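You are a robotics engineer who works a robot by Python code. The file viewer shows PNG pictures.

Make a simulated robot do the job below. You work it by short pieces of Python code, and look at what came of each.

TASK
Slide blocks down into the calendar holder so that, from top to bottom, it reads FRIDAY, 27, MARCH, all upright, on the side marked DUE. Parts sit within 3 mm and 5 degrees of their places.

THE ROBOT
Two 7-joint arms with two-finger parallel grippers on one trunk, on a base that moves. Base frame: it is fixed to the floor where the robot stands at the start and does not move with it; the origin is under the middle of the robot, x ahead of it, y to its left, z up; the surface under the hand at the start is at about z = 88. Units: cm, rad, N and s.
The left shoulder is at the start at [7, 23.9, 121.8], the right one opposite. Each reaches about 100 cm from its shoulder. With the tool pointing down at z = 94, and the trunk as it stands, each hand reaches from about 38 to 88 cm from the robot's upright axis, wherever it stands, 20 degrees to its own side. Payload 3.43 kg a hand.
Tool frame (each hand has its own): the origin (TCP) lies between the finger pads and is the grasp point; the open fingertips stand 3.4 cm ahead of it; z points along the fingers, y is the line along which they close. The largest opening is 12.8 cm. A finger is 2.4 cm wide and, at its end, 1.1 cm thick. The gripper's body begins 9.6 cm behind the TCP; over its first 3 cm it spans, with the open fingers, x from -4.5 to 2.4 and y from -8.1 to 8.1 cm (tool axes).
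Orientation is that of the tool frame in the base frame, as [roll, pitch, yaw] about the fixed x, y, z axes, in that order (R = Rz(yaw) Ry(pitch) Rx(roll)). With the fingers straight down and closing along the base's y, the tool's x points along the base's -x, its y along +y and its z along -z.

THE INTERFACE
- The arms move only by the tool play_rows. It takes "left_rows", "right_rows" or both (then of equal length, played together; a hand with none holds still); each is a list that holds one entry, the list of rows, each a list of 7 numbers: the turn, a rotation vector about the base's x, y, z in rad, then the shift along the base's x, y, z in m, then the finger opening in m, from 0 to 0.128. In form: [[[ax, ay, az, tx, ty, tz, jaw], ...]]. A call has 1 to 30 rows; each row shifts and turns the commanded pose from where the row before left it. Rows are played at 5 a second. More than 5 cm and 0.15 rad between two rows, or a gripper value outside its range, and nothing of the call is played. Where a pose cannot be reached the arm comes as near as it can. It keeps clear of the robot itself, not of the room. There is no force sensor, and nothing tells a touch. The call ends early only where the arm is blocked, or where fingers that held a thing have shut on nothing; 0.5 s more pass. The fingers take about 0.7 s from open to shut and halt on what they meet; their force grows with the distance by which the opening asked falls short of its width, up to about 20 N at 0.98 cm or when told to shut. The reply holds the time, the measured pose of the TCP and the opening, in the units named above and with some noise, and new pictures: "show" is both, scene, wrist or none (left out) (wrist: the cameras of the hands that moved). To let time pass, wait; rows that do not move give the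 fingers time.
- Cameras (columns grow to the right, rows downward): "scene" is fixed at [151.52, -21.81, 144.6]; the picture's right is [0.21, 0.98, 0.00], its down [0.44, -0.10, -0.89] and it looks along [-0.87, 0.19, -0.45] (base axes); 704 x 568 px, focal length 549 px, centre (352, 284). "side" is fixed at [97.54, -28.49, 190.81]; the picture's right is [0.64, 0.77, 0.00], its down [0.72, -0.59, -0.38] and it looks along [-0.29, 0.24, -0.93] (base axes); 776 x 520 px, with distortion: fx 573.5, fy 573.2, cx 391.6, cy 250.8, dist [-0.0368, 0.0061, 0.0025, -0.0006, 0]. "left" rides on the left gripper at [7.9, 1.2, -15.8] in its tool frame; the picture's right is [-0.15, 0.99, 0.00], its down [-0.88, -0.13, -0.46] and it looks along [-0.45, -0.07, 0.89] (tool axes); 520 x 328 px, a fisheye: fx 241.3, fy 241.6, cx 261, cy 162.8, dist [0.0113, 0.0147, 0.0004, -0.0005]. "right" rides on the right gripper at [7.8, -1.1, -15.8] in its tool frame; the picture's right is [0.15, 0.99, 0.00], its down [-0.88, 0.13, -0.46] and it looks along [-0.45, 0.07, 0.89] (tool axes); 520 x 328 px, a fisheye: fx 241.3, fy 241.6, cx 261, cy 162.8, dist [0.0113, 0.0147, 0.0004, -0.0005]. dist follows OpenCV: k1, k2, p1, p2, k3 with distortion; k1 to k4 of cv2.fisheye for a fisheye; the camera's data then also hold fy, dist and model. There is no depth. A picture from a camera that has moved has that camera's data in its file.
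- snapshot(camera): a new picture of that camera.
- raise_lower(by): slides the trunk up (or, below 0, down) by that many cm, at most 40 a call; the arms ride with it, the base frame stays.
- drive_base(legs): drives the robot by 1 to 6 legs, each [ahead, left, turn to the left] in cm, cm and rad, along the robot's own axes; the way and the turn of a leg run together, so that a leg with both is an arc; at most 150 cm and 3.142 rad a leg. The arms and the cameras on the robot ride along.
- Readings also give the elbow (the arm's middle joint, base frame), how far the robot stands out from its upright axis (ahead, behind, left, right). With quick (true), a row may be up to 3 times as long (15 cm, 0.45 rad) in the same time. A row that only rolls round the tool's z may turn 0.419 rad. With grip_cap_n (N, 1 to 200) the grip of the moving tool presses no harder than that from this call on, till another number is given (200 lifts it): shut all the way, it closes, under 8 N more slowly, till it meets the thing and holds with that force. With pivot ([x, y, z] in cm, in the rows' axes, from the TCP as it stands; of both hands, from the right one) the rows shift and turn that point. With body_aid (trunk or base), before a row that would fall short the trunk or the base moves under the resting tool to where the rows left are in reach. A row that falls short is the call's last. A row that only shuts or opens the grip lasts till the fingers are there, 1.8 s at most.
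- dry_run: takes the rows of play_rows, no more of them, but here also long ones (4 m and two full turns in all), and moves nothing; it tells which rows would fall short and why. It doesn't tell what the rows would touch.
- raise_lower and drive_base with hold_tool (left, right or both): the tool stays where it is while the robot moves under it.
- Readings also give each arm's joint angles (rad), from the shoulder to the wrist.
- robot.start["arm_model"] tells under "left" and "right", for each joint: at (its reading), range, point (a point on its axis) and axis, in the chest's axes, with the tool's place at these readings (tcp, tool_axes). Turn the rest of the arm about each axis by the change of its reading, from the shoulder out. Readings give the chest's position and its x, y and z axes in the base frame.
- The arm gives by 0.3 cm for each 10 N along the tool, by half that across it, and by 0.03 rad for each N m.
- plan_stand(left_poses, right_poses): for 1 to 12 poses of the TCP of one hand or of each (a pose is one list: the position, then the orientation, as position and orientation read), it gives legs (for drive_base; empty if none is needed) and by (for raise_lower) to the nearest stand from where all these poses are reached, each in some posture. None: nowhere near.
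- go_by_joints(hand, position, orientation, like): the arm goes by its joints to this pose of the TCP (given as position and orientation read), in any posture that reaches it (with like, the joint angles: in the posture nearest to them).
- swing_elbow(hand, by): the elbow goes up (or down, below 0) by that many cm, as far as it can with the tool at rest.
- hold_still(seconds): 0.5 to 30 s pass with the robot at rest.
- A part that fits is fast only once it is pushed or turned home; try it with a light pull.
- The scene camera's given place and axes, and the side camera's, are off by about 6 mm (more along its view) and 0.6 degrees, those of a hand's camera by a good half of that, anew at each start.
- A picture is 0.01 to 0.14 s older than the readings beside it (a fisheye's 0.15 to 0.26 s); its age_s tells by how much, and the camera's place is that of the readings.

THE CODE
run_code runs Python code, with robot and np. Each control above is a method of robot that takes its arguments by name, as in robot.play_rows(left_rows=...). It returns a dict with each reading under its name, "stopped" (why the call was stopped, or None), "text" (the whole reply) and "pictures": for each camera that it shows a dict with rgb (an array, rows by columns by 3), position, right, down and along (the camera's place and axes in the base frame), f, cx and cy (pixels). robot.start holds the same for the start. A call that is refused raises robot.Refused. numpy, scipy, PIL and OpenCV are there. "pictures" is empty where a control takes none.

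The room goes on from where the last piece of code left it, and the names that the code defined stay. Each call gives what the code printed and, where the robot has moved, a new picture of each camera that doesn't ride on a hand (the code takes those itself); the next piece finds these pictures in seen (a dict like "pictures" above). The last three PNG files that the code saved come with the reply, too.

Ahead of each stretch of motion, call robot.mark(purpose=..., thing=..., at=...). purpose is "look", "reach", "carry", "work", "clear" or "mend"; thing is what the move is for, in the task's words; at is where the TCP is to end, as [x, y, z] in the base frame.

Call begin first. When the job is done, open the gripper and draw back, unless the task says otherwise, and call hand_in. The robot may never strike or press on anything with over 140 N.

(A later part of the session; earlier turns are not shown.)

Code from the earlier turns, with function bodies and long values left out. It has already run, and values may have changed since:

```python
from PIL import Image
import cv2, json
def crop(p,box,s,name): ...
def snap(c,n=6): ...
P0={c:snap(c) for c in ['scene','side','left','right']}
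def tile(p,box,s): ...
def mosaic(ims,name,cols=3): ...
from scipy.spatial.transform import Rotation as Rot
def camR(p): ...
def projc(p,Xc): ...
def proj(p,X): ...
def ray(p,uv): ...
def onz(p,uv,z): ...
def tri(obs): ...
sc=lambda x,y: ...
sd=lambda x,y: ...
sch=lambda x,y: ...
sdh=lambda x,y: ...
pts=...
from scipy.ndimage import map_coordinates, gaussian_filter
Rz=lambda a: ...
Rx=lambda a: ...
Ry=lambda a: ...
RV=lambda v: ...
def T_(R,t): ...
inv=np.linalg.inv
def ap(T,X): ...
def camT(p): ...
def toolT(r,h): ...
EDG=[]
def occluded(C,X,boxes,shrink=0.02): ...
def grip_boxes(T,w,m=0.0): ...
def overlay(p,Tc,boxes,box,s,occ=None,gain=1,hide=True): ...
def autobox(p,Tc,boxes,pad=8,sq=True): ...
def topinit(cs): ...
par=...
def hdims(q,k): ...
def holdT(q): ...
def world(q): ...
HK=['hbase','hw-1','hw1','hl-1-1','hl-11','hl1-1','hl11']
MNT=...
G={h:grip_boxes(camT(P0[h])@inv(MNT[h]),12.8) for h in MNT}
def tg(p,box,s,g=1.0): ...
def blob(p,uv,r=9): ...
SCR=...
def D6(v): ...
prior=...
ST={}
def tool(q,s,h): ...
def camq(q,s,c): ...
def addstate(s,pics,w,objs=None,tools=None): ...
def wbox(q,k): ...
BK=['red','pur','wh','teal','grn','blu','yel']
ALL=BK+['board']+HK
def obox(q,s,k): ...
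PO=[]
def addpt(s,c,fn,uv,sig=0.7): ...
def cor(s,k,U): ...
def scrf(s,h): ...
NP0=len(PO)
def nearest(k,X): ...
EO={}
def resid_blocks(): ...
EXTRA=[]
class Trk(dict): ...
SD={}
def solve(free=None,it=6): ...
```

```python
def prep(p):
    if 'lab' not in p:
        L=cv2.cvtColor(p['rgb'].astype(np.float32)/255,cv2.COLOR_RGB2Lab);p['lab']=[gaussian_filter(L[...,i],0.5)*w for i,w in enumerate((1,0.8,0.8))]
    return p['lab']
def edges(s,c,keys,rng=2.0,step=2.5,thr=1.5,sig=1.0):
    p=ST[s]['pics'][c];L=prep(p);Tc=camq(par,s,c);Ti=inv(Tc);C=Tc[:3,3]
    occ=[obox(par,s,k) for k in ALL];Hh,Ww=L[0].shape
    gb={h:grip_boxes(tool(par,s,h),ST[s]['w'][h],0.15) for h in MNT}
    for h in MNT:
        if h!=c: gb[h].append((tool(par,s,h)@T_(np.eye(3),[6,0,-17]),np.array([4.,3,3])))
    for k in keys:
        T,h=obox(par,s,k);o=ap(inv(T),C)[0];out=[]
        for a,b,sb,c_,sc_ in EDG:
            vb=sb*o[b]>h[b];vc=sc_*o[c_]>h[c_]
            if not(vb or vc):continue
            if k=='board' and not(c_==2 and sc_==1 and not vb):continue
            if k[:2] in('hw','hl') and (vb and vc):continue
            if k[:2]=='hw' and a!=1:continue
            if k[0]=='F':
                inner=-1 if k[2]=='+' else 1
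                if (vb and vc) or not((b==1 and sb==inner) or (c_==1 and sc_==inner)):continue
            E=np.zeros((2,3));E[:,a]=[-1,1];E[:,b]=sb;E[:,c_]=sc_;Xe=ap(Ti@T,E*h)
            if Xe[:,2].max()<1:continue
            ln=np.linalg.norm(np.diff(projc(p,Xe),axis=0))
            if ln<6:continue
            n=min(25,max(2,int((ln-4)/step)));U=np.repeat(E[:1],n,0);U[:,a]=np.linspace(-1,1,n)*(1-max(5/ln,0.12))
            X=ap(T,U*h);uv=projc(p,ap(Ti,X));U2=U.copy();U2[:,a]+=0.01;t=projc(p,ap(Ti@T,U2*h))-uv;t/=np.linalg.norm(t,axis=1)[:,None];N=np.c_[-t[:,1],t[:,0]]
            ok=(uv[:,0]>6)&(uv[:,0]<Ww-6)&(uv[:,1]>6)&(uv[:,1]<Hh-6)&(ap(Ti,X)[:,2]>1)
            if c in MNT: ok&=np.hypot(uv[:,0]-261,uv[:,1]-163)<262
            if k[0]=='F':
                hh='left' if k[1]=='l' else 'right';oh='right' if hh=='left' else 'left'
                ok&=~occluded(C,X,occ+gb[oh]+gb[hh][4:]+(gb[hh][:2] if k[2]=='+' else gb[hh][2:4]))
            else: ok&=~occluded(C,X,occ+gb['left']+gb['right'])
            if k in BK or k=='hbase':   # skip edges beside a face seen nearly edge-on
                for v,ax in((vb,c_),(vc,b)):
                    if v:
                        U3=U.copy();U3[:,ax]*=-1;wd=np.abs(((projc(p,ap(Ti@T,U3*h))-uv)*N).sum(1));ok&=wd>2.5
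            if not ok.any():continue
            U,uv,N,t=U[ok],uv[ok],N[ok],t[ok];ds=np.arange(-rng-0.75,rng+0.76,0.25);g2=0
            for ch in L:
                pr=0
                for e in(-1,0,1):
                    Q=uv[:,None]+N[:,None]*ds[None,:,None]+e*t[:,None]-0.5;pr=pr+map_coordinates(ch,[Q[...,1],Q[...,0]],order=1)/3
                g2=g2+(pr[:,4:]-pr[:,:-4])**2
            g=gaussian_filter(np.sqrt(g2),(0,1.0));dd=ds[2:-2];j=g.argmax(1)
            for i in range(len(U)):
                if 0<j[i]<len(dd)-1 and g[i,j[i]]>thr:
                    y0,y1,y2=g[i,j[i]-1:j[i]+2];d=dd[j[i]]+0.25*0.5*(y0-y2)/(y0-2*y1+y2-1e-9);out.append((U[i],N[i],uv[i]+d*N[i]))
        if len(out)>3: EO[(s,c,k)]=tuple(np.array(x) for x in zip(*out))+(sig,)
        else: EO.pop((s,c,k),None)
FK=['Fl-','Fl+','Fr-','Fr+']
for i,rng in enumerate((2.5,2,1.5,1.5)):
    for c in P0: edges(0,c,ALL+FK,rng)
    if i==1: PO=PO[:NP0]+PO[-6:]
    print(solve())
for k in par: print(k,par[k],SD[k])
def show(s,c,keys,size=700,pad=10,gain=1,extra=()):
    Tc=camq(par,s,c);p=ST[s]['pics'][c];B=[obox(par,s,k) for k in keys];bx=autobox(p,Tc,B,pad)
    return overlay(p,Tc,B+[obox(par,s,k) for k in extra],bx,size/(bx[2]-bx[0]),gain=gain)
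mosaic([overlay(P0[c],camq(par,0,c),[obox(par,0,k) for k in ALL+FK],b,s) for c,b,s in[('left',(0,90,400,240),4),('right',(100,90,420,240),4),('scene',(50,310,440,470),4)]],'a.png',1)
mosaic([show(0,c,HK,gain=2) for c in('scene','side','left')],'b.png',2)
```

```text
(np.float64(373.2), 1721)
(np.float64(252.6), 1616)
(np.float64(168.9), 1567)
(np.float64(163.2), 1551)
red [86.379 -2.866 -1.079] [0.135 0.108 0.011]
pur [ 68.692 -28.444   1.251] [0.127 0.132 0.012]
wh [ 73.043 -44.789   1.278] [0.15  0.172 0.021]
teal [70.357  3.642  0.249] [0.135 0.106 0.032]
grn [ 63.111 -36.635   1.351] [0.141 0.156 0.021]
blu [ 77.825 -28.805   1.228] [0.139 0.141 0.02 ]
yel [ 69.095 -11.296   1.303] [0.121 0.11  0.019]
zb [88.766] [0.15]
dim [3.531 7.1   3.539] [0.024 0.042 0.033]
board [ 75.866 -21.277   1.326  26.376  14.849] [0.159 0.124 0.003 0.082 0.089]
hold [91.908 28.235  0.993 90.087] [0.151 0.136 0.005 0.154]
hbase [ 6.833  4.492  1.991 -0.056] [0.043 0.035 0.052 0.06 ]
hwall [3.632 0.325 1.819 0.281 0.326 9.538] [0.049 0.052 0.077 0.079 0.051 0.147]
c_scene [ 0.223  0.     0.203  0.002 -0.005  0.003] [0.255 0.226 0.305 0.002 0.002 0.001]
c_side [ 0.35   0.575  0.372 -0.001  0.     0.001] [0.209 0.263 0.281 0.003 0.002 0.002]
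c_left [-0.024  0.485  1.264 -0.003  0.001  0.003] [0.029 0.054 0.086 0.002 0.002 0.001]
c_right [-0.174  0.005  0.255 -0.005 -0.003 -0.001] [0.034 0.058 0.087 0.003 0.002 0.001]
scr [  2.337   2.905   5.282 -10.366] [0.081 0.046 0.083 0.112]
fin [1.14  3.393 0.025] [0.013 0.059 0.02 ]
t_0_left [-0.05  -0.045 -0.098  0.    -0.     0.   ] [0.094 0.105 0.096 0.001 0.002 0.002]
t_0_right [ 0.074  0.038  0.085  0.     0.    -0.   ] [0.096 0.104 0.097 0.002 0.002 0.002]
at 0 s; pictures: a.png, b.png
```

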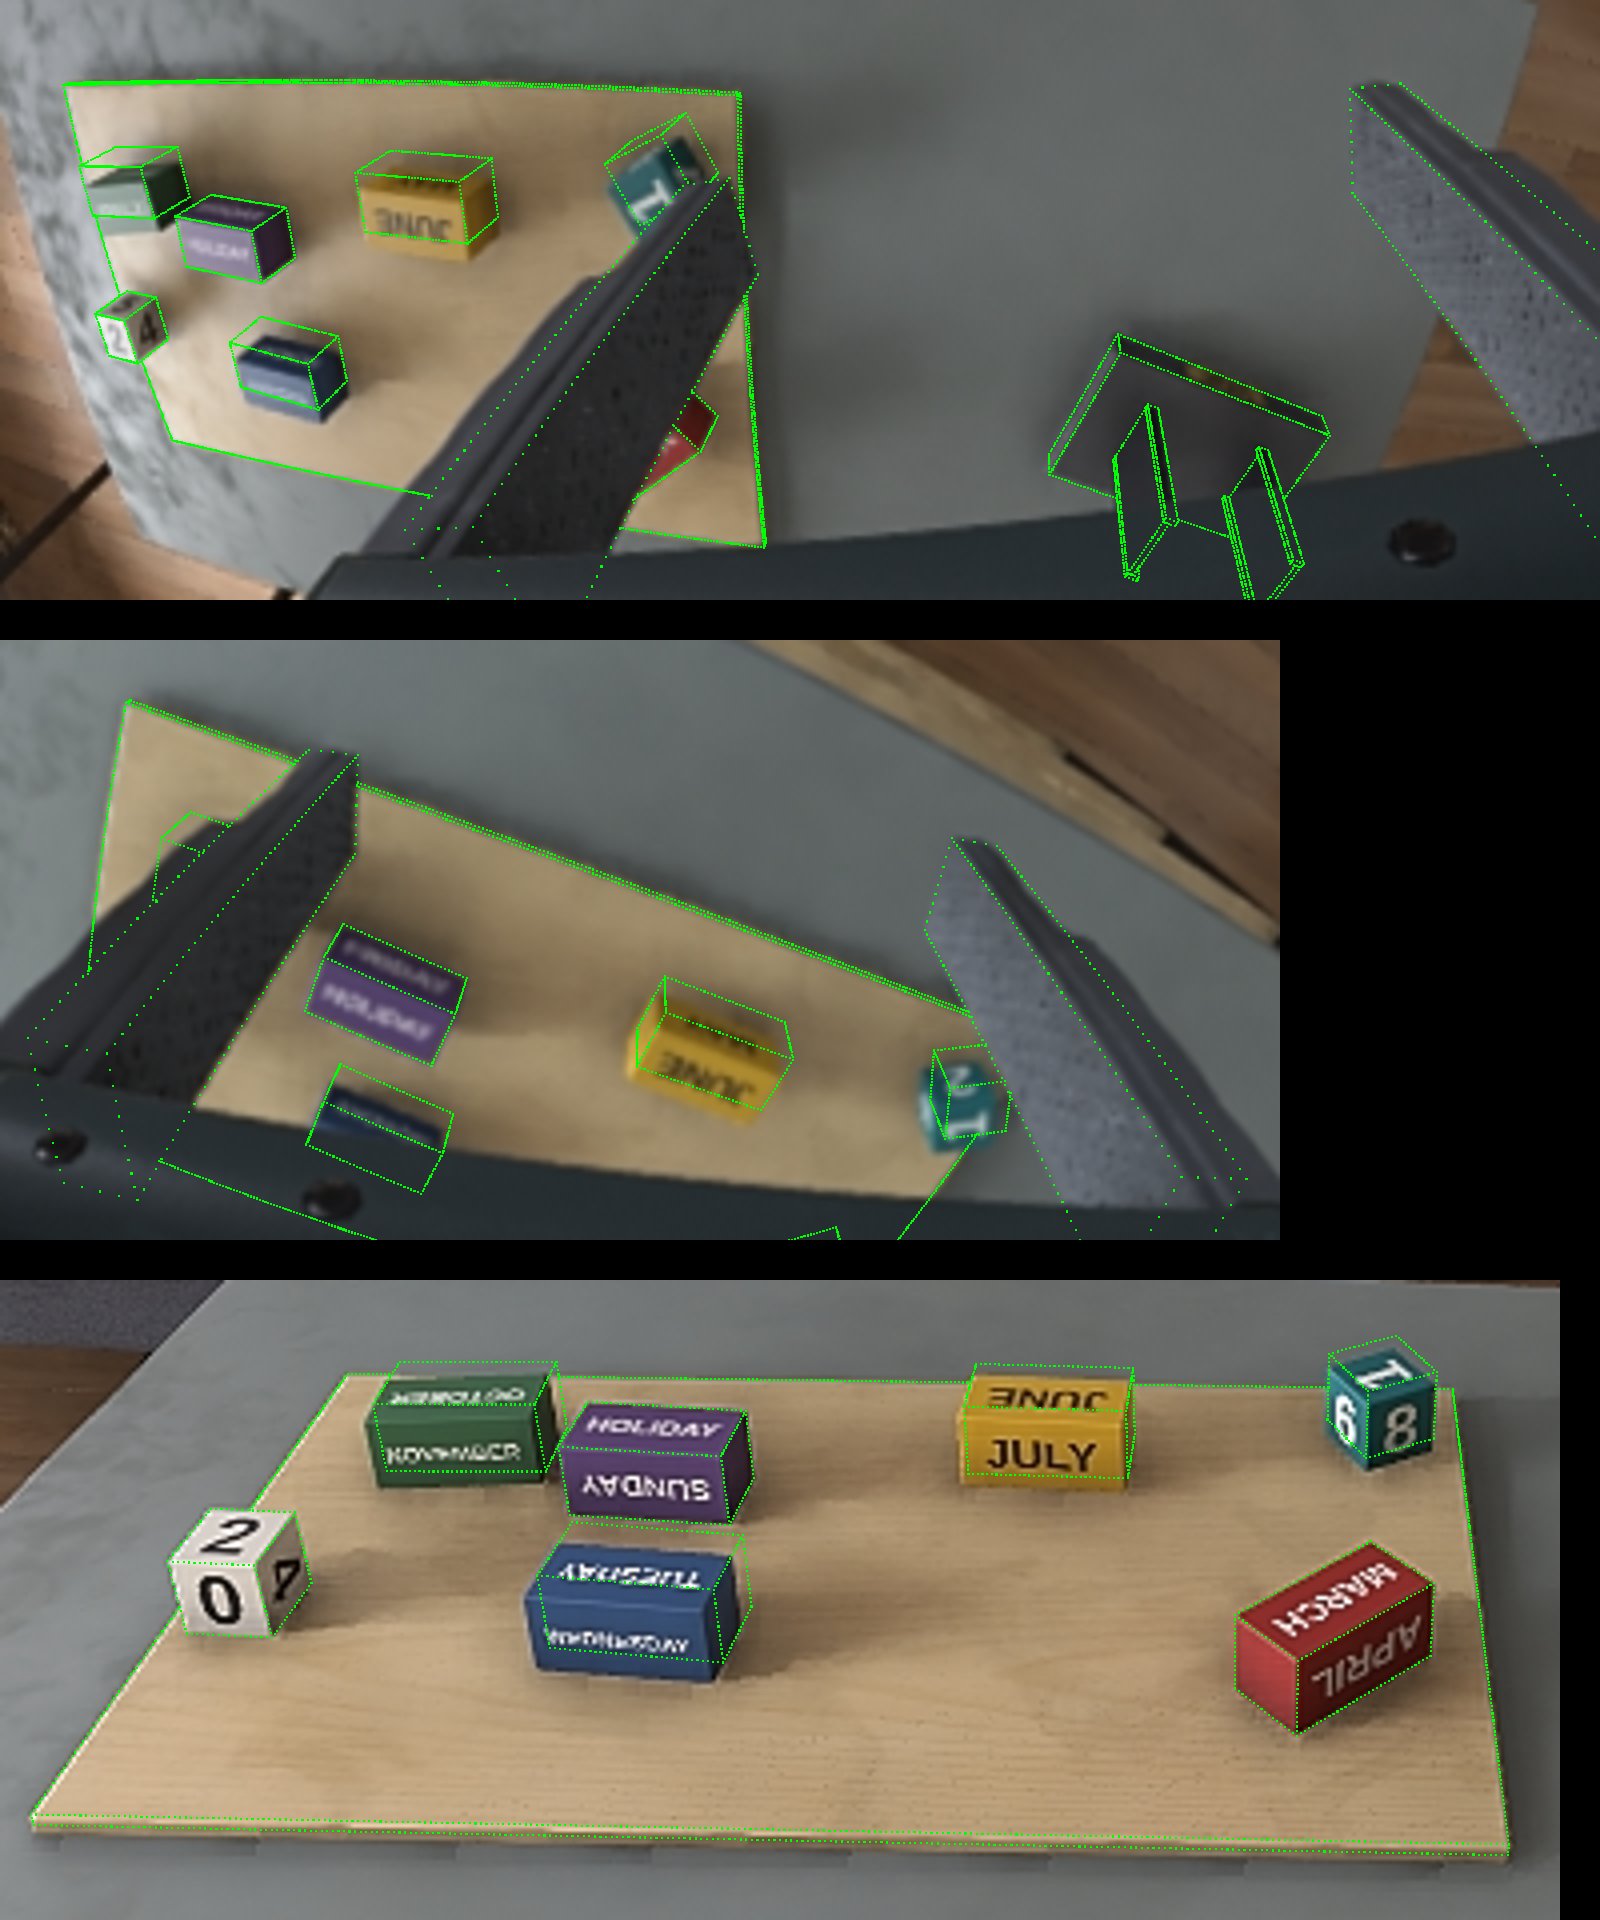

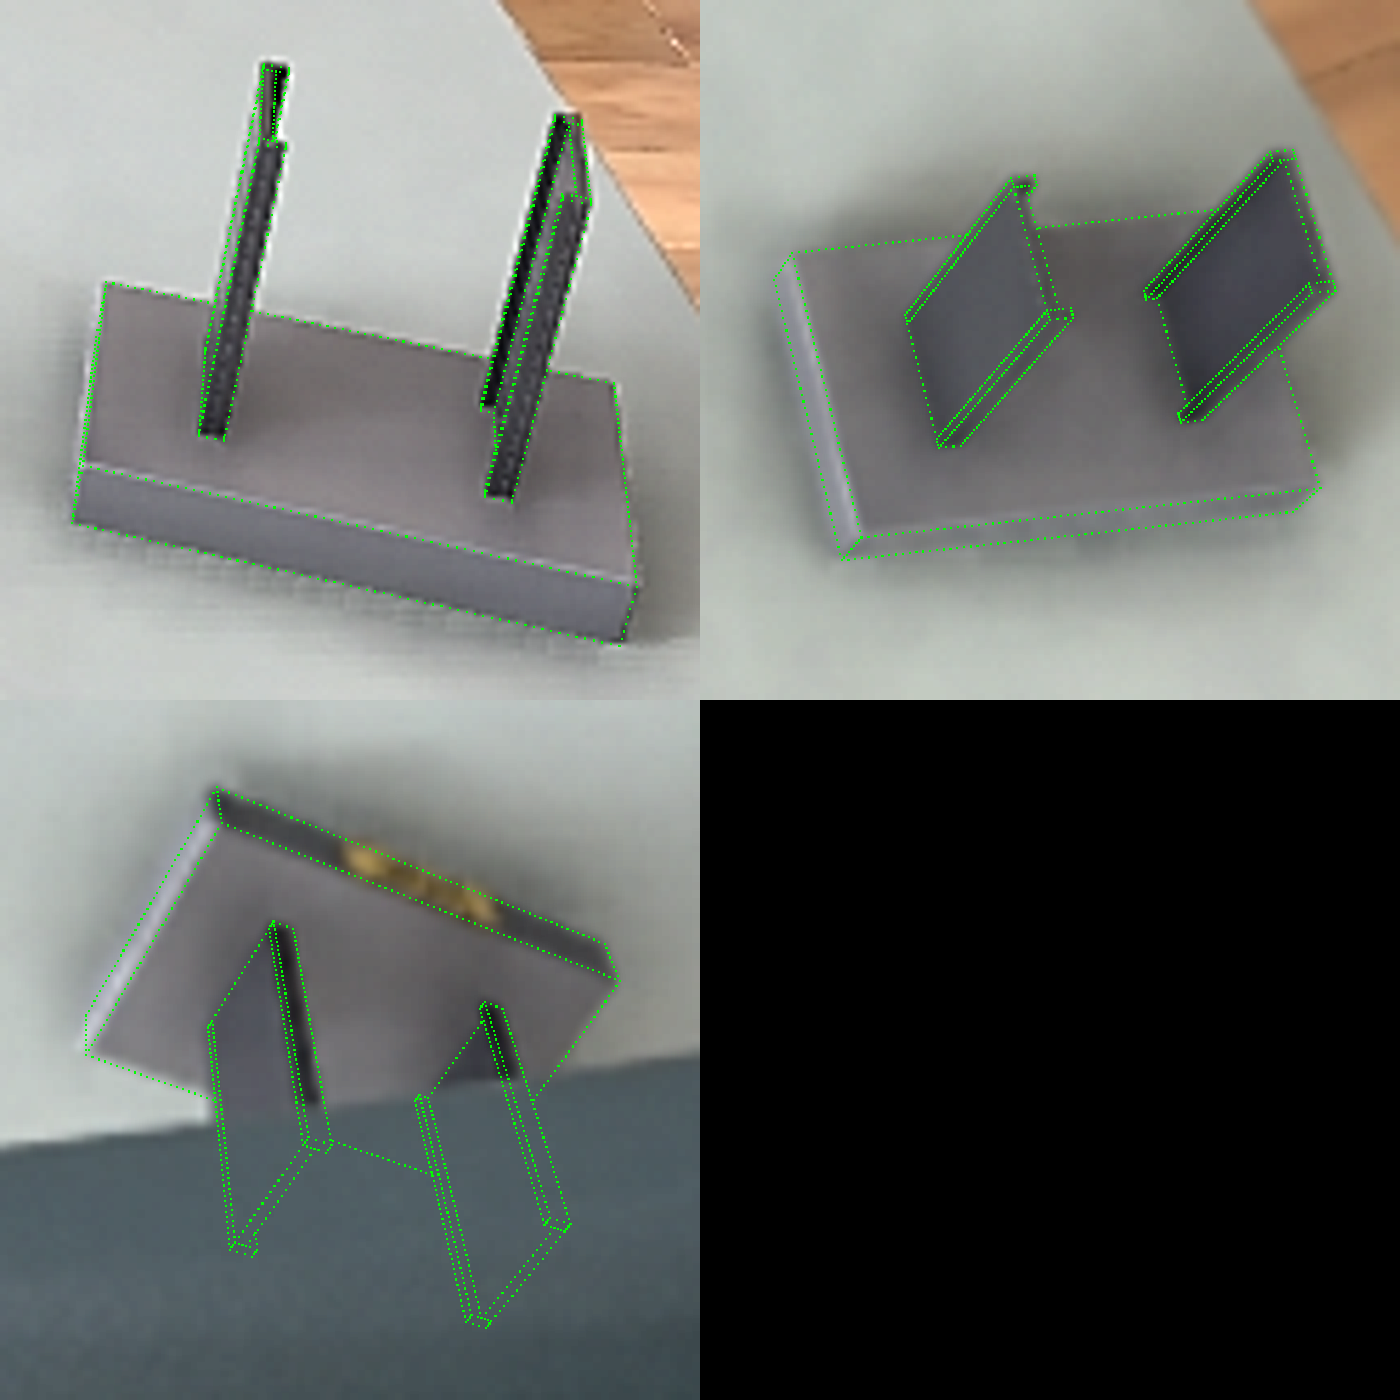

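```python
def cp(s,c):
    p=dict(ST[s]['pics'][c]);T=camq(par,s,c);p['position']=T[:3,3];p['right'],p['down'],p['along']=T[:3,:3].T;return p
for k in['teal','grn','blu','yel']: par[k]=par[k]+[1.0,-0.3,0]
for i,rng in enumerate((2.5,2,1.5,1.5)):
    for c in P0: edges(0,c,ALL+FK,rng)
    print(solve())
for k in par: print(k,par[k],SD[k])
mosaic([overlay(P0[c],camq(par,0,c),[obox(par,0,k) for k in ALL],b,s) for c,b,s in[('left',(0,90,400,240),3),('right',(100,90,420,240),3),('scene',(50,310,440,470),3)]],'a.png',1)
mosaic([tg(P0['side'],(170,90,380,260),4,1.3),tg(P0['right'],(90,0,480,220),3,1.3)],'b.png',1)
```

```text
(np.float64(267.8), 1827)
(np.float64(243.5), 1870)
(np.float64(160.9), 1826)
(np.float64(158.0), 1825)
red [86.384 -2.89  -1.079] [0.133 0.106 0.01 ]
pur [ 68.686 -28.464   1.25 ] [0.125 0.131 0.011]
wh [ 73.043 -44.816   1.282] [0.148 0.171 0.021]
teal [71.46   3.224  0.292] [0.121 0.098 0.022]
grn [ 64.327 -36.889   1.412] [0.136 0.151 0.012]
blu [ 79.085 -29.278   1.241] [0.136 0.136 0.012]
yel [ 70.118 -11.651   1.272] [0.118 0.104 0.011]
zb [88.772] [0.147]
dim [3.522 7.109 3.526] [0.018 0.036 0.028]
board [ 75.885 -21.313   1.326  26.38   14.856] [0.156 0.122 0.002 0.082 0.087]
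hold [91.908 28.217  0.992 90.06 ] [0.15  0.135 0.005 0.153]
hbase [ 6.825  4.49   1.988 -0.065] [0.043 0.034 0.052 0.06 ]
hwall [3.63  0.327 1.819 0.281 0.324 9.541] [0.049 0.052 0.077 0.079 0.051 0.147]
c_scene [ 0.216 -0.024  0.213  0.001 -0.005  0.004] [0.248 0.209 0.304 0.002 0.002 0.001]
c_side [ 0.431  0.527  0.356 -0.001 -0.     0.001] [0.202 0.254 0.28  0.003 0.002 0.002]
c_left [-0.024  0.488  1.26  -0.003  0.001  0.003] [0.028 0.053 0.085 0.002 0.002 0.001]
c_right [-0.173  0.011  0.253 -0.004 -0.003 -0.001] [0.033 0.057 0.087 0.003 0.002 0.001]
scr [  2.337   2.904   5.281 -10.371] [0.08  0.046 0.082 0.112]
fin [1.14  3.393 0.025] [0.013 0.059 0.02 ]
t_0_left [-0.055 -0.047 -0.084  0.001 -0.001  0.   ] [0.094 0.105 0.096 0.001 0.002 0.002]
t_0_right [ 0.08   0.037  0.072  0.     0.    -0.   ] [0.096 0.104 0.096 0.002 0.002 0.002]
at 0 s; pictures: a.png, b.png
```

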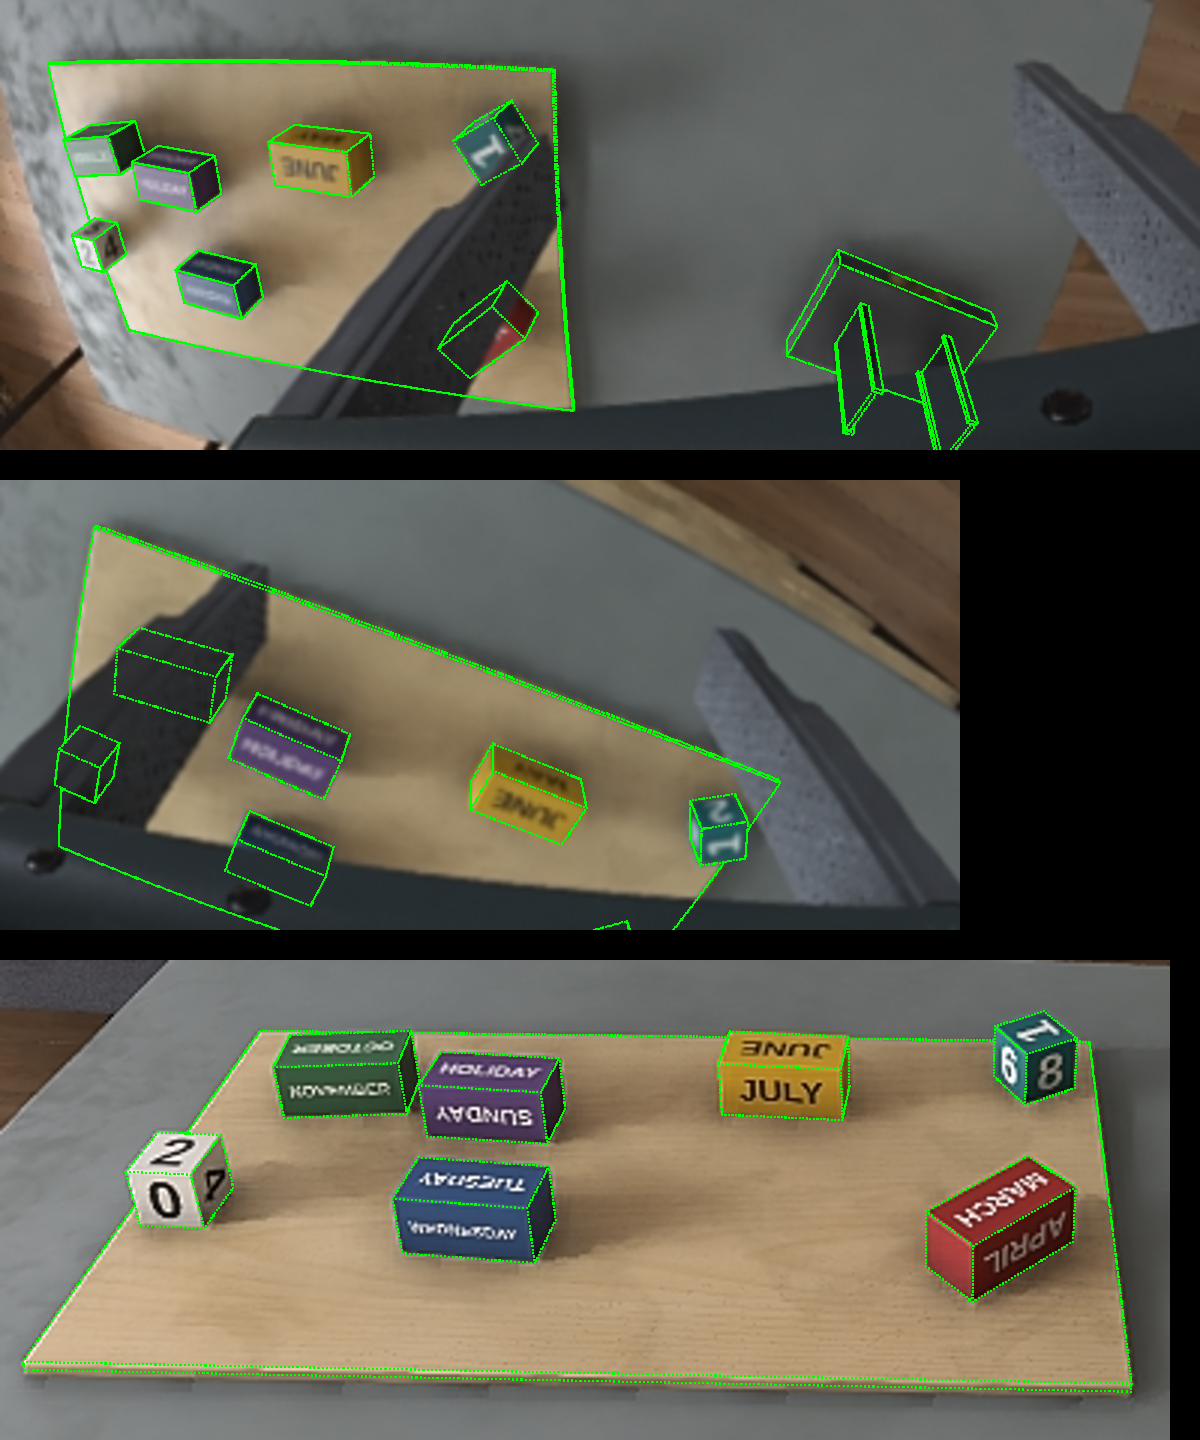

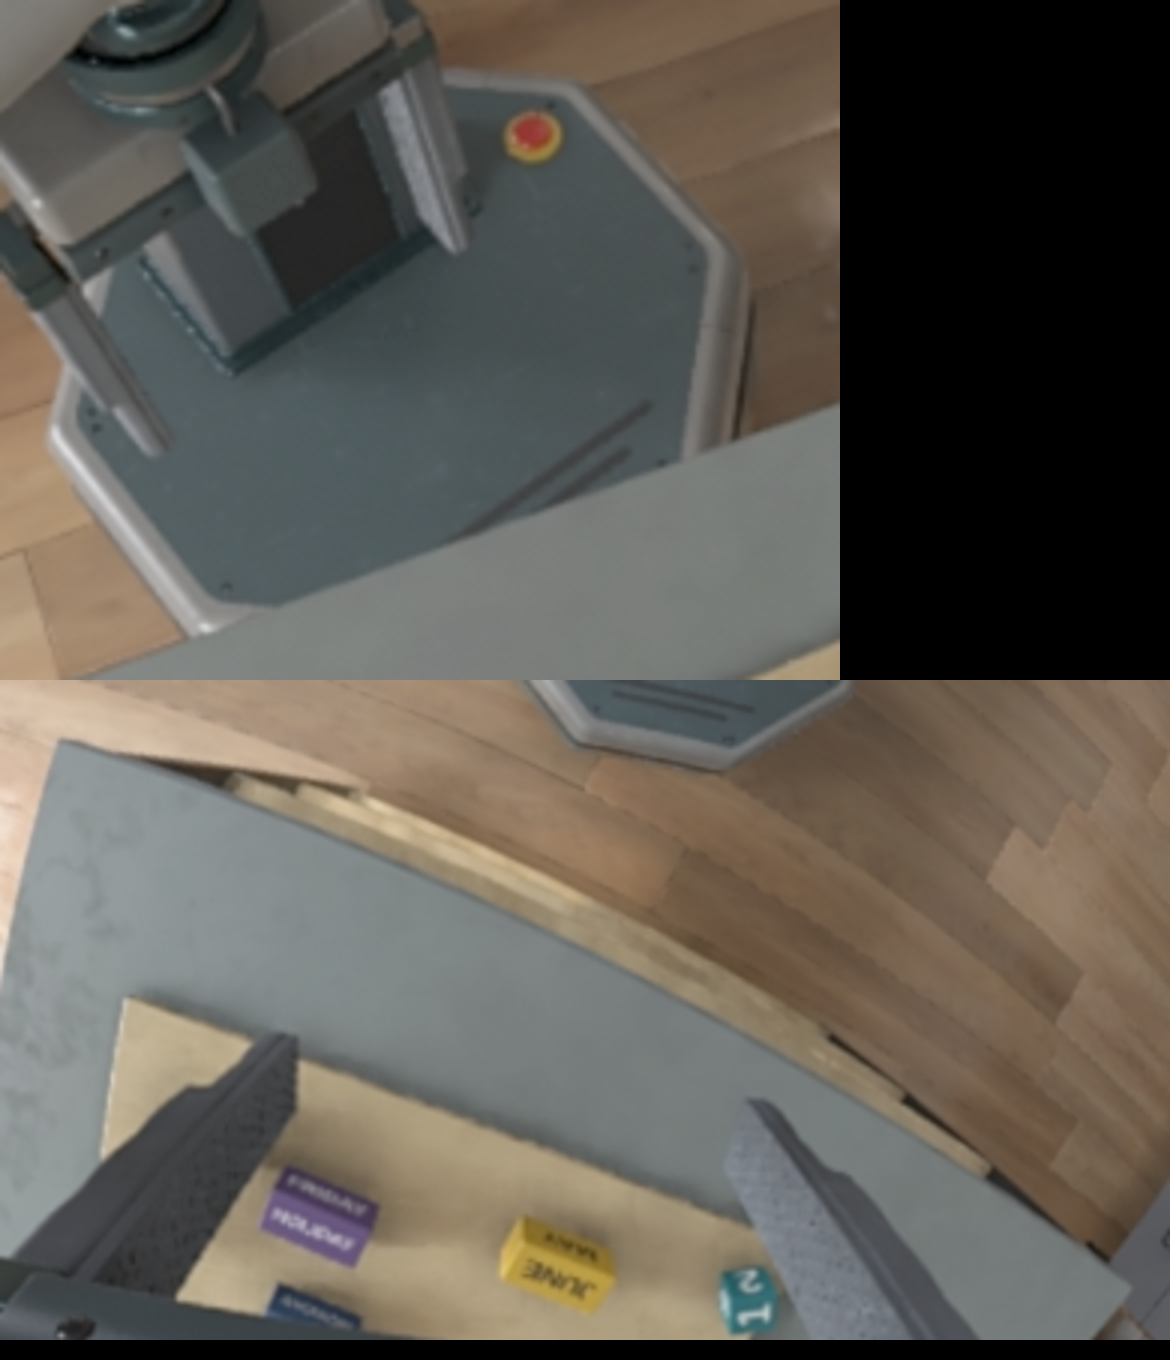

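```python
S_,R_=cp(0,'side'),cp(0,'right')
print('screw',tri([(S_,(170+662/4,90+464/4)),(R_,(90+729/3,(740-680)/3))]))
zt=par['hold'][3]-par['hbase'][2]
tb=[onz(S_,uv,zt) for uv in [(104,292),(584,120),(746,381)]];print(tb)
d=(tb[1]-tb[0])[:2];d/=np.linalg.norm(d);nt=np.array([d[1],-d[0]]);print(nt,nt@tb[0][:2])
for z in(5,15,28): print(z,[onz(R_,(90+u/3,(v-680)/3),z) for u,v in[(575,748),(725,772)]], [nt@onz(R_,(90+u/3,(v-680)/3),z)[:2] for u,v in[(365,796),(825,1040)]])
AM=robot.start['arm_model']
def fk(h,qj,jac=False):
    m=AM[h];R=np.eye(3);t=np.zeros(3);ax=[];pt=[]
    for i in range(7):
        a=np.array(m['axis'][i]);a/=np.linalg.norm(a);p=np.array(m['point'][i]);ax.append(R@a);pt.append(R@p+t)
        th=qj[i]-m['at'][i];K=np.array([[0,-a[2],a[1]],[a[2],0,-a[0]],[-a[1],a[0],0]]);Ri=np.eye(3)+np.sin(th)*K+(1-np.cos(th))*K@K
        t=R@(p-Ri@p)+t;R=R@Ri
    P_=R@np.array(m['tcp'])+t;T=T_(R@np.array(m['tool_axes']).T,P_)
    if not jac:return T
    ax=np.array(ax);pt=np.array(pt);return T,np.vstack([np.cross(ax,P_-pt).T/30,ax.T]),pt
def chestT(r): return T_(np.array(r['chest axes']).T,r['chest position'])
for h in MNT: print((chestT(robot.start)@fk(h,robot.start[h+'_joint angles']))[:3])
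for h in MNT: print(fk(h,np.zeros(7))[:3])
```

```text
screw (array([24.361,  9.039, 27.805]), [array([-0.6,  0.7]), array([0.7, 0.1])])
[array([ 38.125, -49.246,  88.072]), array([69.006, 48.738, 88.072]), array([125.685,  30.798,  88.072])]
[ 0.954 -0.301] 51.16451514612166
5 [array([ 27.616, -10.849,   5.   ]), array([26.386, 15.104,  5.   ])] [np.float64(51.927141391519285), np.float64(53.38586099771421)]
15 [array([ 28.725, -11.478,  15.   ]), array([27.591, 12.435, 15.   ])] [np.float64(51.41803675823203), np.float64(52.76206903850412)]
28 [array([ 30.166, -12.296,  28.   ]), array([29.158,  8.964, 28.   ])] [np.float64(50.75620073495858), np.float64(51.95113949153105)]
[[ -1.      0.002   0.004  64.012]
 [  0.002   1.     -0.     23.783]
 [ -0.004  -0.     -1.    119.349]]
[[ -1.      0.      0.004  48.6  ]
 [  0.      1.     -0.    -17.489]
 [ -0.004  -0.     -1.    116.834]]
[[  -1.       0.       0.004    6.902]
 [   0.       1.       0.      23.953]
 [  -0.004    0.      -1.    -100.032]]
[[  -1.       0.       0.005    6.913]
 [   0.       1.       0.     -23.936]
 [  -0.005    0.      -1.    -100.047]]
at 0 s; pictures: none, as the robot has not moved
```

```python
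def face(s,c,k,n,u,size=260,g=1.3):
    T,h=obox(par,s,k);n=np.array(n,float);u=np.array(u,float);r=np.cross(u,n);hr=abs(r)@h;hu=abs(u)@h
    w=int(size*hr/hu);a,b=np.meshgrid(np.linspace(-1.15,1.15,w)*hr,np.linspace(1.15,-1.15,size)*hu)
    X=n*h+a.reshape(-1,1)*r+b.reshape(-1,1)*u;uv=projc(P0[c],ap(inv(camq(par,s,c))@T,X))-0.5
    im=cv2.remap(ST[s]['pics'][c]['rgb'],uv[:,0].reshape(size,w).astype(np.float32),uv[:,1].reshape(size,w).astype(np.float32),cv2.INTER_CUBIC)
    return Image.fromarray((255*(im/255.)**(1/g)).astype(np.uint8))
Z=[0,0,1]
mosaic([face(0,'left','teal',[0,1,0],Z),face(0,'right','teal',[-1,0,0],Z),face(0,'scene','teal',[0,-1,0],Z),face(0,'right','pur',[0,1,0],Z),face(0,'side','red',Z,[0,1,0]),face(0,'side','wh',Z,[0,1,0]),face(0,'left','hbase',[0,1,0],Z,76,1.8),tg(P0['left'],(148,120,188,160),7,1.5)],'a.png',3)
```

```text
at 0 s; pictures: a.png
```

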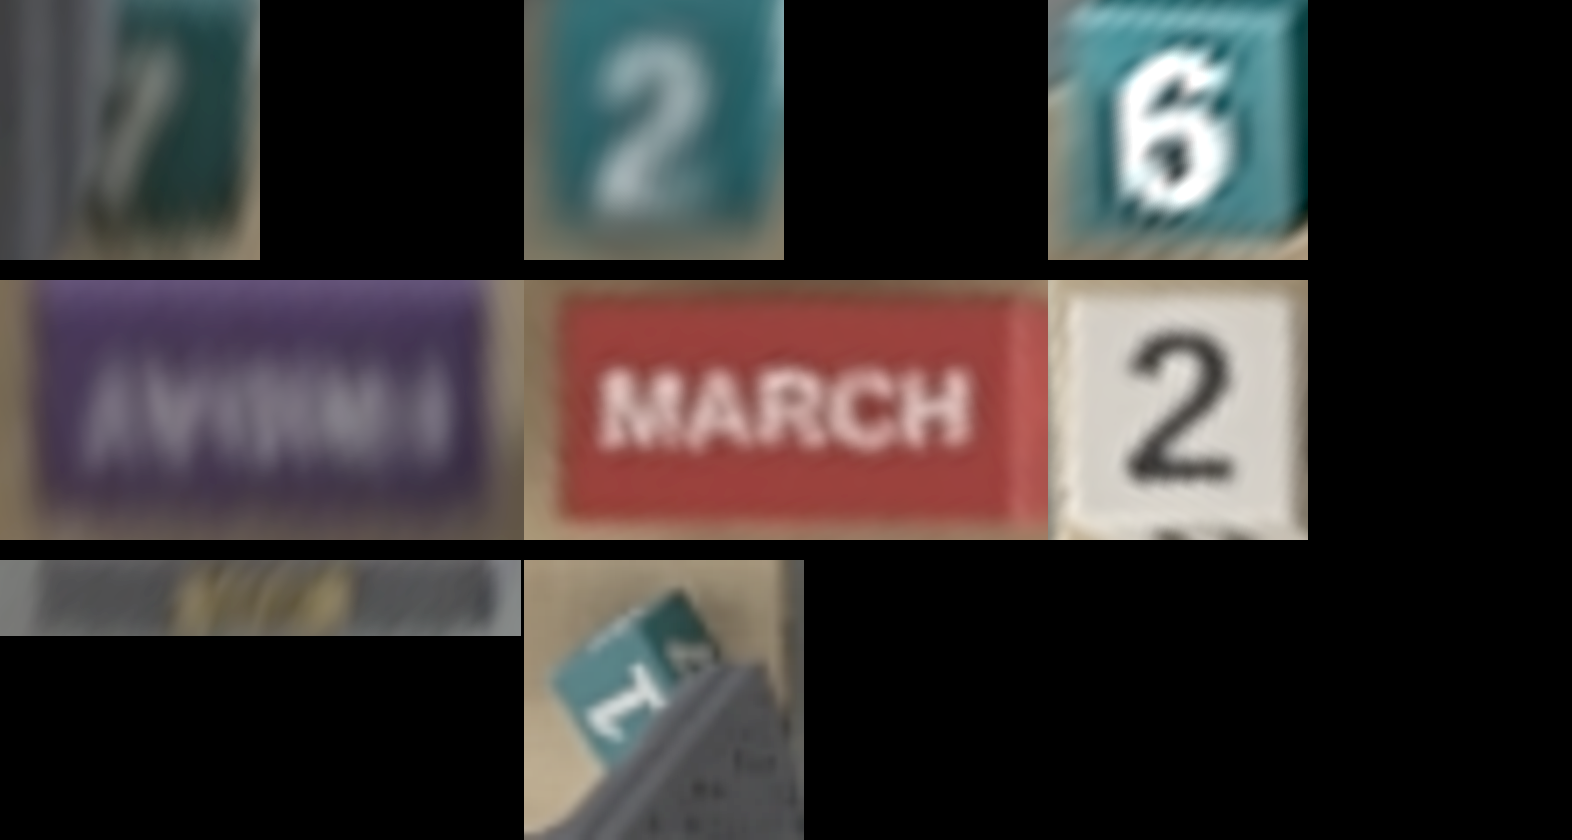

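```python
import time
LIM={h:np.array(AM[h]['range']) for h in MNT}
def logR(R): return Rot.from_matrix(R).as_rotvec()
def lg(R):
    v=np.array([R[2,1]-R[1,2],R[0,2]-R[2,0],R[1,0]-R[0,1]])/2;s=np.linalg.norm(v);c=(np.trace(R)-1)/2
    return v if s<1e-9 else v/s*np.arctan2(s,c)
def ik(h,T,q,CH,it=6):
    Tt=inv(CH)@T;lo,hi=LIM[h].T;q=np.clip(np.array(q,float),lo+.01,hi-.01)
    for _ in range(it):
        F,J,pt=fk(h,q,True);e=np.r_[(Tt[:3,3]-F[:3,3])/30,lg(Tt[:3,:3]@F[:3,:3].T)]
        if np.abs(e).max()<2e-3:break
        Jp=J.T@inv(J@J.T+1e-3*np.eye(6));g=np.clip(0.45-(q-lo),0,9)-np.clip(0.45-(hi-q),0,9)
        q=np.clip(q+Jp@e+(np.eye(7)-Jp@J)@g*0.4,lo,hi)
    return q,np.abs(e).max()
def lerpT(A,B,s): return T_(RV(logR(B[:3,:3]@A[:3,:3].T)*s)@A[:3,:3],A[:3,3]*(1-s)+B[:3,3]*s)
def track(h,q,Ts,CH):
    A=CH@fk(h,q);U,_,Vt=np.linalg.svd(A[:3,:3]);A[:3,:3]=U@Vt;em=0;L=0;mg=9
    for B in Ts:
        n=int(max(np.linalg.norm(logR(B[:3,:3]@A[:3,:3].T))/0.3,np.linalg.norm(B[:3,3]-A[:3,3])/8))+1
        for i in range(1,n+1):
            q2,e=ik(h,lerpT(A,B,i/n),q,CH);L+=np.linalg.norm(q2-q);q=q2;em=max(em,e);mg=min(mg,(q-LIM[h][:,0]).min(),(LIM[h][:,1]-q).min())
        A=B
    return q,em,L,mg
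CH=T_(np.eye(3),[18.0,7.06,121.3])
def frame(x,z): x=np.array(x,float);z=np.array(z,float);return np.array([x,np.cross(z,x),z]).T
def tr(x,y,z): return T_(np.eye(3),[x,y,z])
# text frames (r,u,n) in each block's box frame
TX={'red':np.eye(4),'wh':np.eye(4),'teal':T_(frame([-1,0,0],[0,1,0]),[0,0,0]),'pur':T_(frame([1,0,0],[0,1,0]),[0,0,0])}
GL=T_(frame([1,0,0],[0,-1,0]),[0,2.4,0])
GRm=T_(frame([0,-1,0],[0,0,-1]),[0,0,2.3]);GRp=T_(frame([0,1,0],[0,0,-1]),[0,0,2.3])
GRu=T_(frame([0,0,1],[0,1,0]),[0,-2.3,0])
def slot(r,lvl): return holdT(par)@T_(frame([-1,0,0],[0,1,0]),[-r,0,par['dim'][0]*(lvl+0.5)])
def blk(k): return wbox(par,k)[0]@TX[k]
q0={h:np.array(robot.start[h+'_joint angles']) for h in MNT}
qL,*x=track('left',q0['left'],[slot(0,3)@GL],CH);print('L above',qL,x)
print('L bottom',track('left',qL,[slot(0,0)@GL],CH))
print('L teal',track('left',qL,[blk('teal')@GL],CH))
GRs={'red':GRm,'wh':GRp,'pur':GRu};qR={}
for k in GRs:
    qR[k],*x=track('right',q0['right'],[tr(0,0,6)@blk(k)@GRs[k]],CH);print(k,qR[k],x)
def search(k,GR,n=250,pos=((70,8,108),(76,5,106),(68,0,112),(62,7,112),(74,10,114)),top=6):
    qr=track('right',q0['right'],[tr(0,0,6)@blk(k)@GR],CH)[0]
    Rs=Rot.random(6000,random_state=1);a=(Rs*Rot.from_matrix(blk(k)[:3,:3]).inv()).magnitude();b=(Rs*Rot.from_matrix(slot(0,0)[:3,:3]).inv()).magnitude()
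    Rs=Rs.as_matrix();zr=Rs@GR[:3,2];zl=Rs@GL[:3,2];c=a*a+b*b+100*(zr[:,1]<-0.2)+100*(zl[:,1]>0.2)+100*(zr[:,0]<-0.4)+100*(zl[:,0]<-0.4);out=[]
    for j,i in enumerate(np.argsort(c)[:n]):
        B=T_(Rs[i],pos[j%len(pos)]);r=track('right',qr,[B@GR],CH)
        if r[1]>0.02:continue
        l=track('left',qL,[B@GL],CH)
        if l[1]>0.02:continue
        out.append((r[2]+l[2]+10*max(0,.25-r[3])+10*max(0,.25-l[3]),B,r,l,a[i],b[i]))
    out.sort(key=lambda o:o[0])
    for c,B,r,l,a,b in out[:top]: print(k,round(c,2),B[:3,3],'r',B[:3,0].round(2),'zR',(B@GR)[:3,2].round(2),'zL',(B@GL)[:3,2].round(2),'ang',round(a,2),round(b,2),'\n    ',r[0].round(2),round(r[3],2),l[0].round(2),round(l[3],2))
    return out
t=time.time();O={k:search(k,GRs[k]) for k in GRs};print(time.time()-t)
```

```text
L above [ 1.674  0.462 -1.579  1.153 -1.499  1.646 -1.455] [np.float64(0.0008882270401777224), np.float64(1.012133076859099), np.float64(0.11606704208170271)]
L bottom (array([ 1.543,  0.467, -1.631,  1.168, -1.562,  1.498, -1.448]), np.float64(6.037581759083347e-05), np.float64(0.2170320962790845), np.float64(0.4379897068286176))
L teal (array([ 1.536,  0.206, -1.663,  1.738, -1.616,  1.479, -1.314]), np.float64(0.00021865302800424426), np.float64(0.7656718252137665), np.float64(0.40585044538096726))
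red [ 1.556  0.374 -1.524  1.377 -1.589  1.612 -2.63 ] [np.float64(0.0011702440946102645), np.float64(1.3767109285234462), np.float64(0.14470913168622856)]
wh [ 1.525  1.243 -1.487  1.691 -1.579  1.616 -2.406] [np.float64(0.0009677666179086942), np.float64(1.2377648570035535), np.float64(0.11895540884739075)]
pur [ 1.518  1.11  -1.478  2.058 -1.567  1.625 -1.874] [np.float64(0.0007669116166063361), np.float64(0.7880872124466609), np.float64(0.14403672592321826)]
red 2.88 [ 76.   5. 106.] r [ 0.81 -0.37  0.44] zR [ 0.5   0.07 -0.86] zL [-0.29 -0.93 -0.24] ang 0.88 1.83 
     [ 1.75  0.4  -1.58  2.11 -1.92  1.55 -2.62] 0.38 [ 1.3   0.62 -1.38  1.54 -0.52  1.01 -0.29] 0.28
red 3.0 [ 76.   5. 106.] r [ 0.75 -0.12  0.65] zR [ 0.63 -0.18 -0.75] zL [-0.21 -0.98  0.06] ang 1.13 1.95 
     [ 1.91  0.2  -1.81  2.11 -1.96  1.66 -2.63] 0.34 [ 1.05  0.63 -1.2   1.56 -0.37  0.93 -0.71] 0.3
red 3.19 [ 70.   8. 108.] r [ 0.92 -0.27  0.29] zR [ 0.34  0.12 -0.93] zL [-0.22 -0.95 -0.2 ] ang 0.89 2.01 
     [ 1.77  0.35 -1.47  2.11 -1.68  1.56 -2.69] 0.31 [ 1.3   0.81 -1.41  1.84 -0.48  0.8  -0.09] 0.27
red 3.19 [ 74.  10. 114.] r [ 0.47 -0.48  0.74] zR [ 0.85  0.   -0.53] zL [-0.25 -0.87 -0.41] ang 1.15 1.44 
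     [ 1.99  0.15 -1.75  2.27 -2.19  1.75 -2.08] 0.24 [ 1.44  0.73 -1.29  1.68 -0.69  1.1  -0.45] 0.32
red 3.2 [ 74.  10. 114.] r [ 0.82 -0.25  0.52] zR [ 0.57  0.23 -0.79] zL [-0.08 -0.94 -0.34] ang 1.1 1.85 
     [ 1.84  0.37 -1.48  2.16 -1.91  1.49 -2.7 ] 0.31 [ 1.45  0.84 -1.37  1.85 -0.69  0.8  -0.01] 0.32
red 3.21 [ 74.  10. 114.] r [ 0.86 -0.4   0.32] zR [ 0.48  0.44 -0.76] zL [-0.16 -0.81 -0.57] ang 1.02 1.78 
     [ 1.72  0.5  -1.37  2.18 -1.89  1.31 -2.64] 0.34 [ 1.63  0.75 -1.47  1.76 -0.78  1.02  0.27] 0.3
wh 5.06 [ 74.  10. 114.] r [-0.14  0.99 -0.02] zR [-0.13 -0.03 -0.99] zL [ 0.98  0.14 -0.13] ang 0.45 2.6 
     [ 1.93  0.16 -1.61  1.43 -1.11  1.71 -1.99] 0.29 [ 2.31 -0.22 -2.32  2.41 -2.27  1.8  -1.84] 0.1
wh 5.16 [ 76.   5. 106.] r [ 0.99 -0.14  0.07] zR [ 0.14  0.64 -0.75] zL [-0.07 -0.75 -0.65] ang 1.55 2.09 
     [ 1.57  0.71 -1.45  1.97 -1.45  0.96 -0.21] 0.38 [ 1.61  0.64 -1.59  1.78 -1.02  0.85  0.77] 0.32
wh 5.17 [ 76.   5. 106.] r [ 1.   -0.02  0.04] zR [ 0.05  0.58 -0.81] zL [ 0.   -0.81 -0.58] ang 1.42 2.23 
     [ 1.59  0.65 -1.44  1.87 -1.34  1.1  -0.36] 0.37 [ 1.6   0.69 -1.63  1.85 -1.03  0.69  0.86] 0.32
wh 5.18 [ 76.   5. 106.] r [ 0.99 -0.13  0.08] zR [ 0.15  0.66 -0.73] zL [-0.04 -0.74 -0.67] ang 1.54 2.09 
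     [ 1.55  0.73 -1.45  1.98 -1.45  0.93 -0.24] 0.38 [ 1.62  0.64 -1.59  1.8  -1.07  0.85  0.82] 0.33
wh 5.18 [ 76.   5. 106.] r [ 0.92 -0.27  0.29] zR [ 0.34  0.12 -0.93] zL [-0.22 -0.95 -0.2 ] ang 1.57 2.01 
     [ 1.67  0.42 -1.45  1.99 -1.76  1.56  0.26] 0.41 [ 1.28  0.66 -1.4   1.61 -0.49  0.89 -0.13] 0.26
wh 5.25 [ 76.   5. 106.] r [ 0.89 -0.16  0.42] zR [ 0.25  0.96 -0.16] zL [ 0.37 -0.25 -0.89] ang 1.73 1.97 
     [ 1.19  0.9  -1.39  2.03 -0.9   0.26 -1.38] 0.42 [ 1.75  0.41 -1.57  2.02 -1.79  1.33  1.44] 0.41
pur 2.94 [ 76.   5. 106.] r [-0.11  0.58  0.81] zR [ 0.33  0.79 -0.52] zL [-0.33 -0.79  0.52] ang 1.05 2.12 
     [ 1.29  0.83 -1.27  2.14 -1.81  0.73 -1.74] 0.35 [ 0.79  0.33 -0.87  1.2  -0.26  1.39 -1.98] 0.41
pur 2.94 [ 76.   5. 106.] r [0.03 0.76 0.65] zR [ 0.39  0.59 -0.71] zL [-0.39 -0.59  0.71] ang 0.8 2.37 
     [ 1.44  0.72 -1.32  2.18 -1.93  1.06 -1.45] 0.33 [ 0.8   0.17 -0.88  0.95 -0.1   1.67 -2.01] 0.34
pur 3.07 [ 74.  10. 114.] r [0.09 0.68 0.73] zR [ 0.23  0.7  -0.68] zL [-0.23 -0.7   0.68] ang 0.84 2.31 
     [ 1.54  0.63 -1.23  2.06 -1.6   1.05 -1.49] 0.4 [ 0.72  0.45 -0.81  1.49 -0.04  1.19 -1.82] 0.38
pur 3.08 [ 76.   5. 106.] r [-0.24  0.51  0.82] zR [ 0.4   0.83 -0.4 ] zL [-0.4  -0.83  0.4 ] ang 1.2 2.0 
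     [ 1.21  0.86 -1.27  2.19 -2.02  0.58 -1.74] 0.29 [ 0.86  0.35 -0.9   1.19 -0.34  1.42 -2.04] 0.42
pur 3.08 [ 74.  10. 114.] r [-0.42  0.59  0.7 ] zR [ 0.33  0.81 -0.48] zL [-0.33 -0.81  0.48] ang 1.2 2.11 
     [ 1.42  0.72 -1.22  2.19 -1.85  0.82 -1.86] 0.28 [ 0.8   0.48 -0.79  1.47 -0.25  1.25 -2.14] 0.43
pur 3.09 [ 76.   5. 106.] r [-0.26  0.48  0.84] zR [ 0.26  0.87 -0.42] zL [-0.26 -0.87  0.42] ang 1.2 2.01 
     [ 1.22  0.85 -1.25  2.08 -1.57  0.61 -2.15] 0.37 [ 0.76  0.4  -0.84  1.35 -0.35  1.22 -2.02] 0.43
6.472689390182495
at 0 s; pictures: none, as the robot has not moved
```

```python
robot.mark(purpose='reach',thing='MARCH block',at=[66.3,-10.5,116.6])
r=robot.drive_base(legs=[[17,7,0]]);print(r['text']);LAST=r
def grab(n=4): return {c:snap(c,n) for c in ['scene','side','left','right']}
def newstate(objs=None,w=None):
    s=max(ST)+1;addstate(s,grab(),w or {h:LAST[h+'_width'] for h in MNT},objs);ST[s]['read']={k:v for k,v in LAST.items() if k!='pictures'};return s
s=newstate(w={'left':12.8,'right':12.8})
for h in MNT: print(h,ST[s]['tool'][h][:3,3],Rot.from_matrix(ST[s]['tool'][h][:3,:3]).as_euler('xyz'),(chestT(r)@fk(h,r[h+'_joint angles']))[:3,3])
def full(s,c,keys=None,sc=3,box=(0,0,520,270),gain=1): return overlay(ST[s]['pics'][c],camq(par,s,c),[obox(par,s,k) for k in (keys or ALL+FK)],box,sc,gain=gain)
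mosaic([full(s,c) for c in MNT],'a.png',1)
```

```text
time: 2.5
left_position: [81.69, 30.75, 118.9]
left_orientation: [3.141, -0.002, -3.141]
left_width: 12.83
left_joint angles: [1.716, 0.613, -1.216, 1.496, -1.478, 2.012, -2.217]
left_elbow: [60.34, 53.07, 128.21]
right_position: [66.16, -10.4, 116.63]
right_orientation: [-3.141, -0.001, 3.14]
right_width: 12.82
right_joint angles: [1.67, 0.658, -1.141, 2.047, -1.26, 1.962, -1.674]
right_elbow: [59.47, -40.87, 126.59]
trunk travel left (down, up): [-69.8, 24.2]
robot x, y, heading: [16.91, 7.1, -0.0]
stands out: [70.3, 29.9, 54.5, 55.8]
chest position: [17.7, 6.96, 121.76]
chest axes: [[1.0, -0.0001, -0.004], [0.0001, 1.0, 0.0], [0.004, 0.0, 1.0]]
left [ 81.666  30.687 118.971] [ 3.139 -0.002  3.14 ] [ 81.285  30.79  119.407]
right [ 66.359 -10.75  116.549] [-3.141 -0.004  3.141] [ 65.826 -10.589 116.881]
at 2 s; pictures: scene, side, a.png
```

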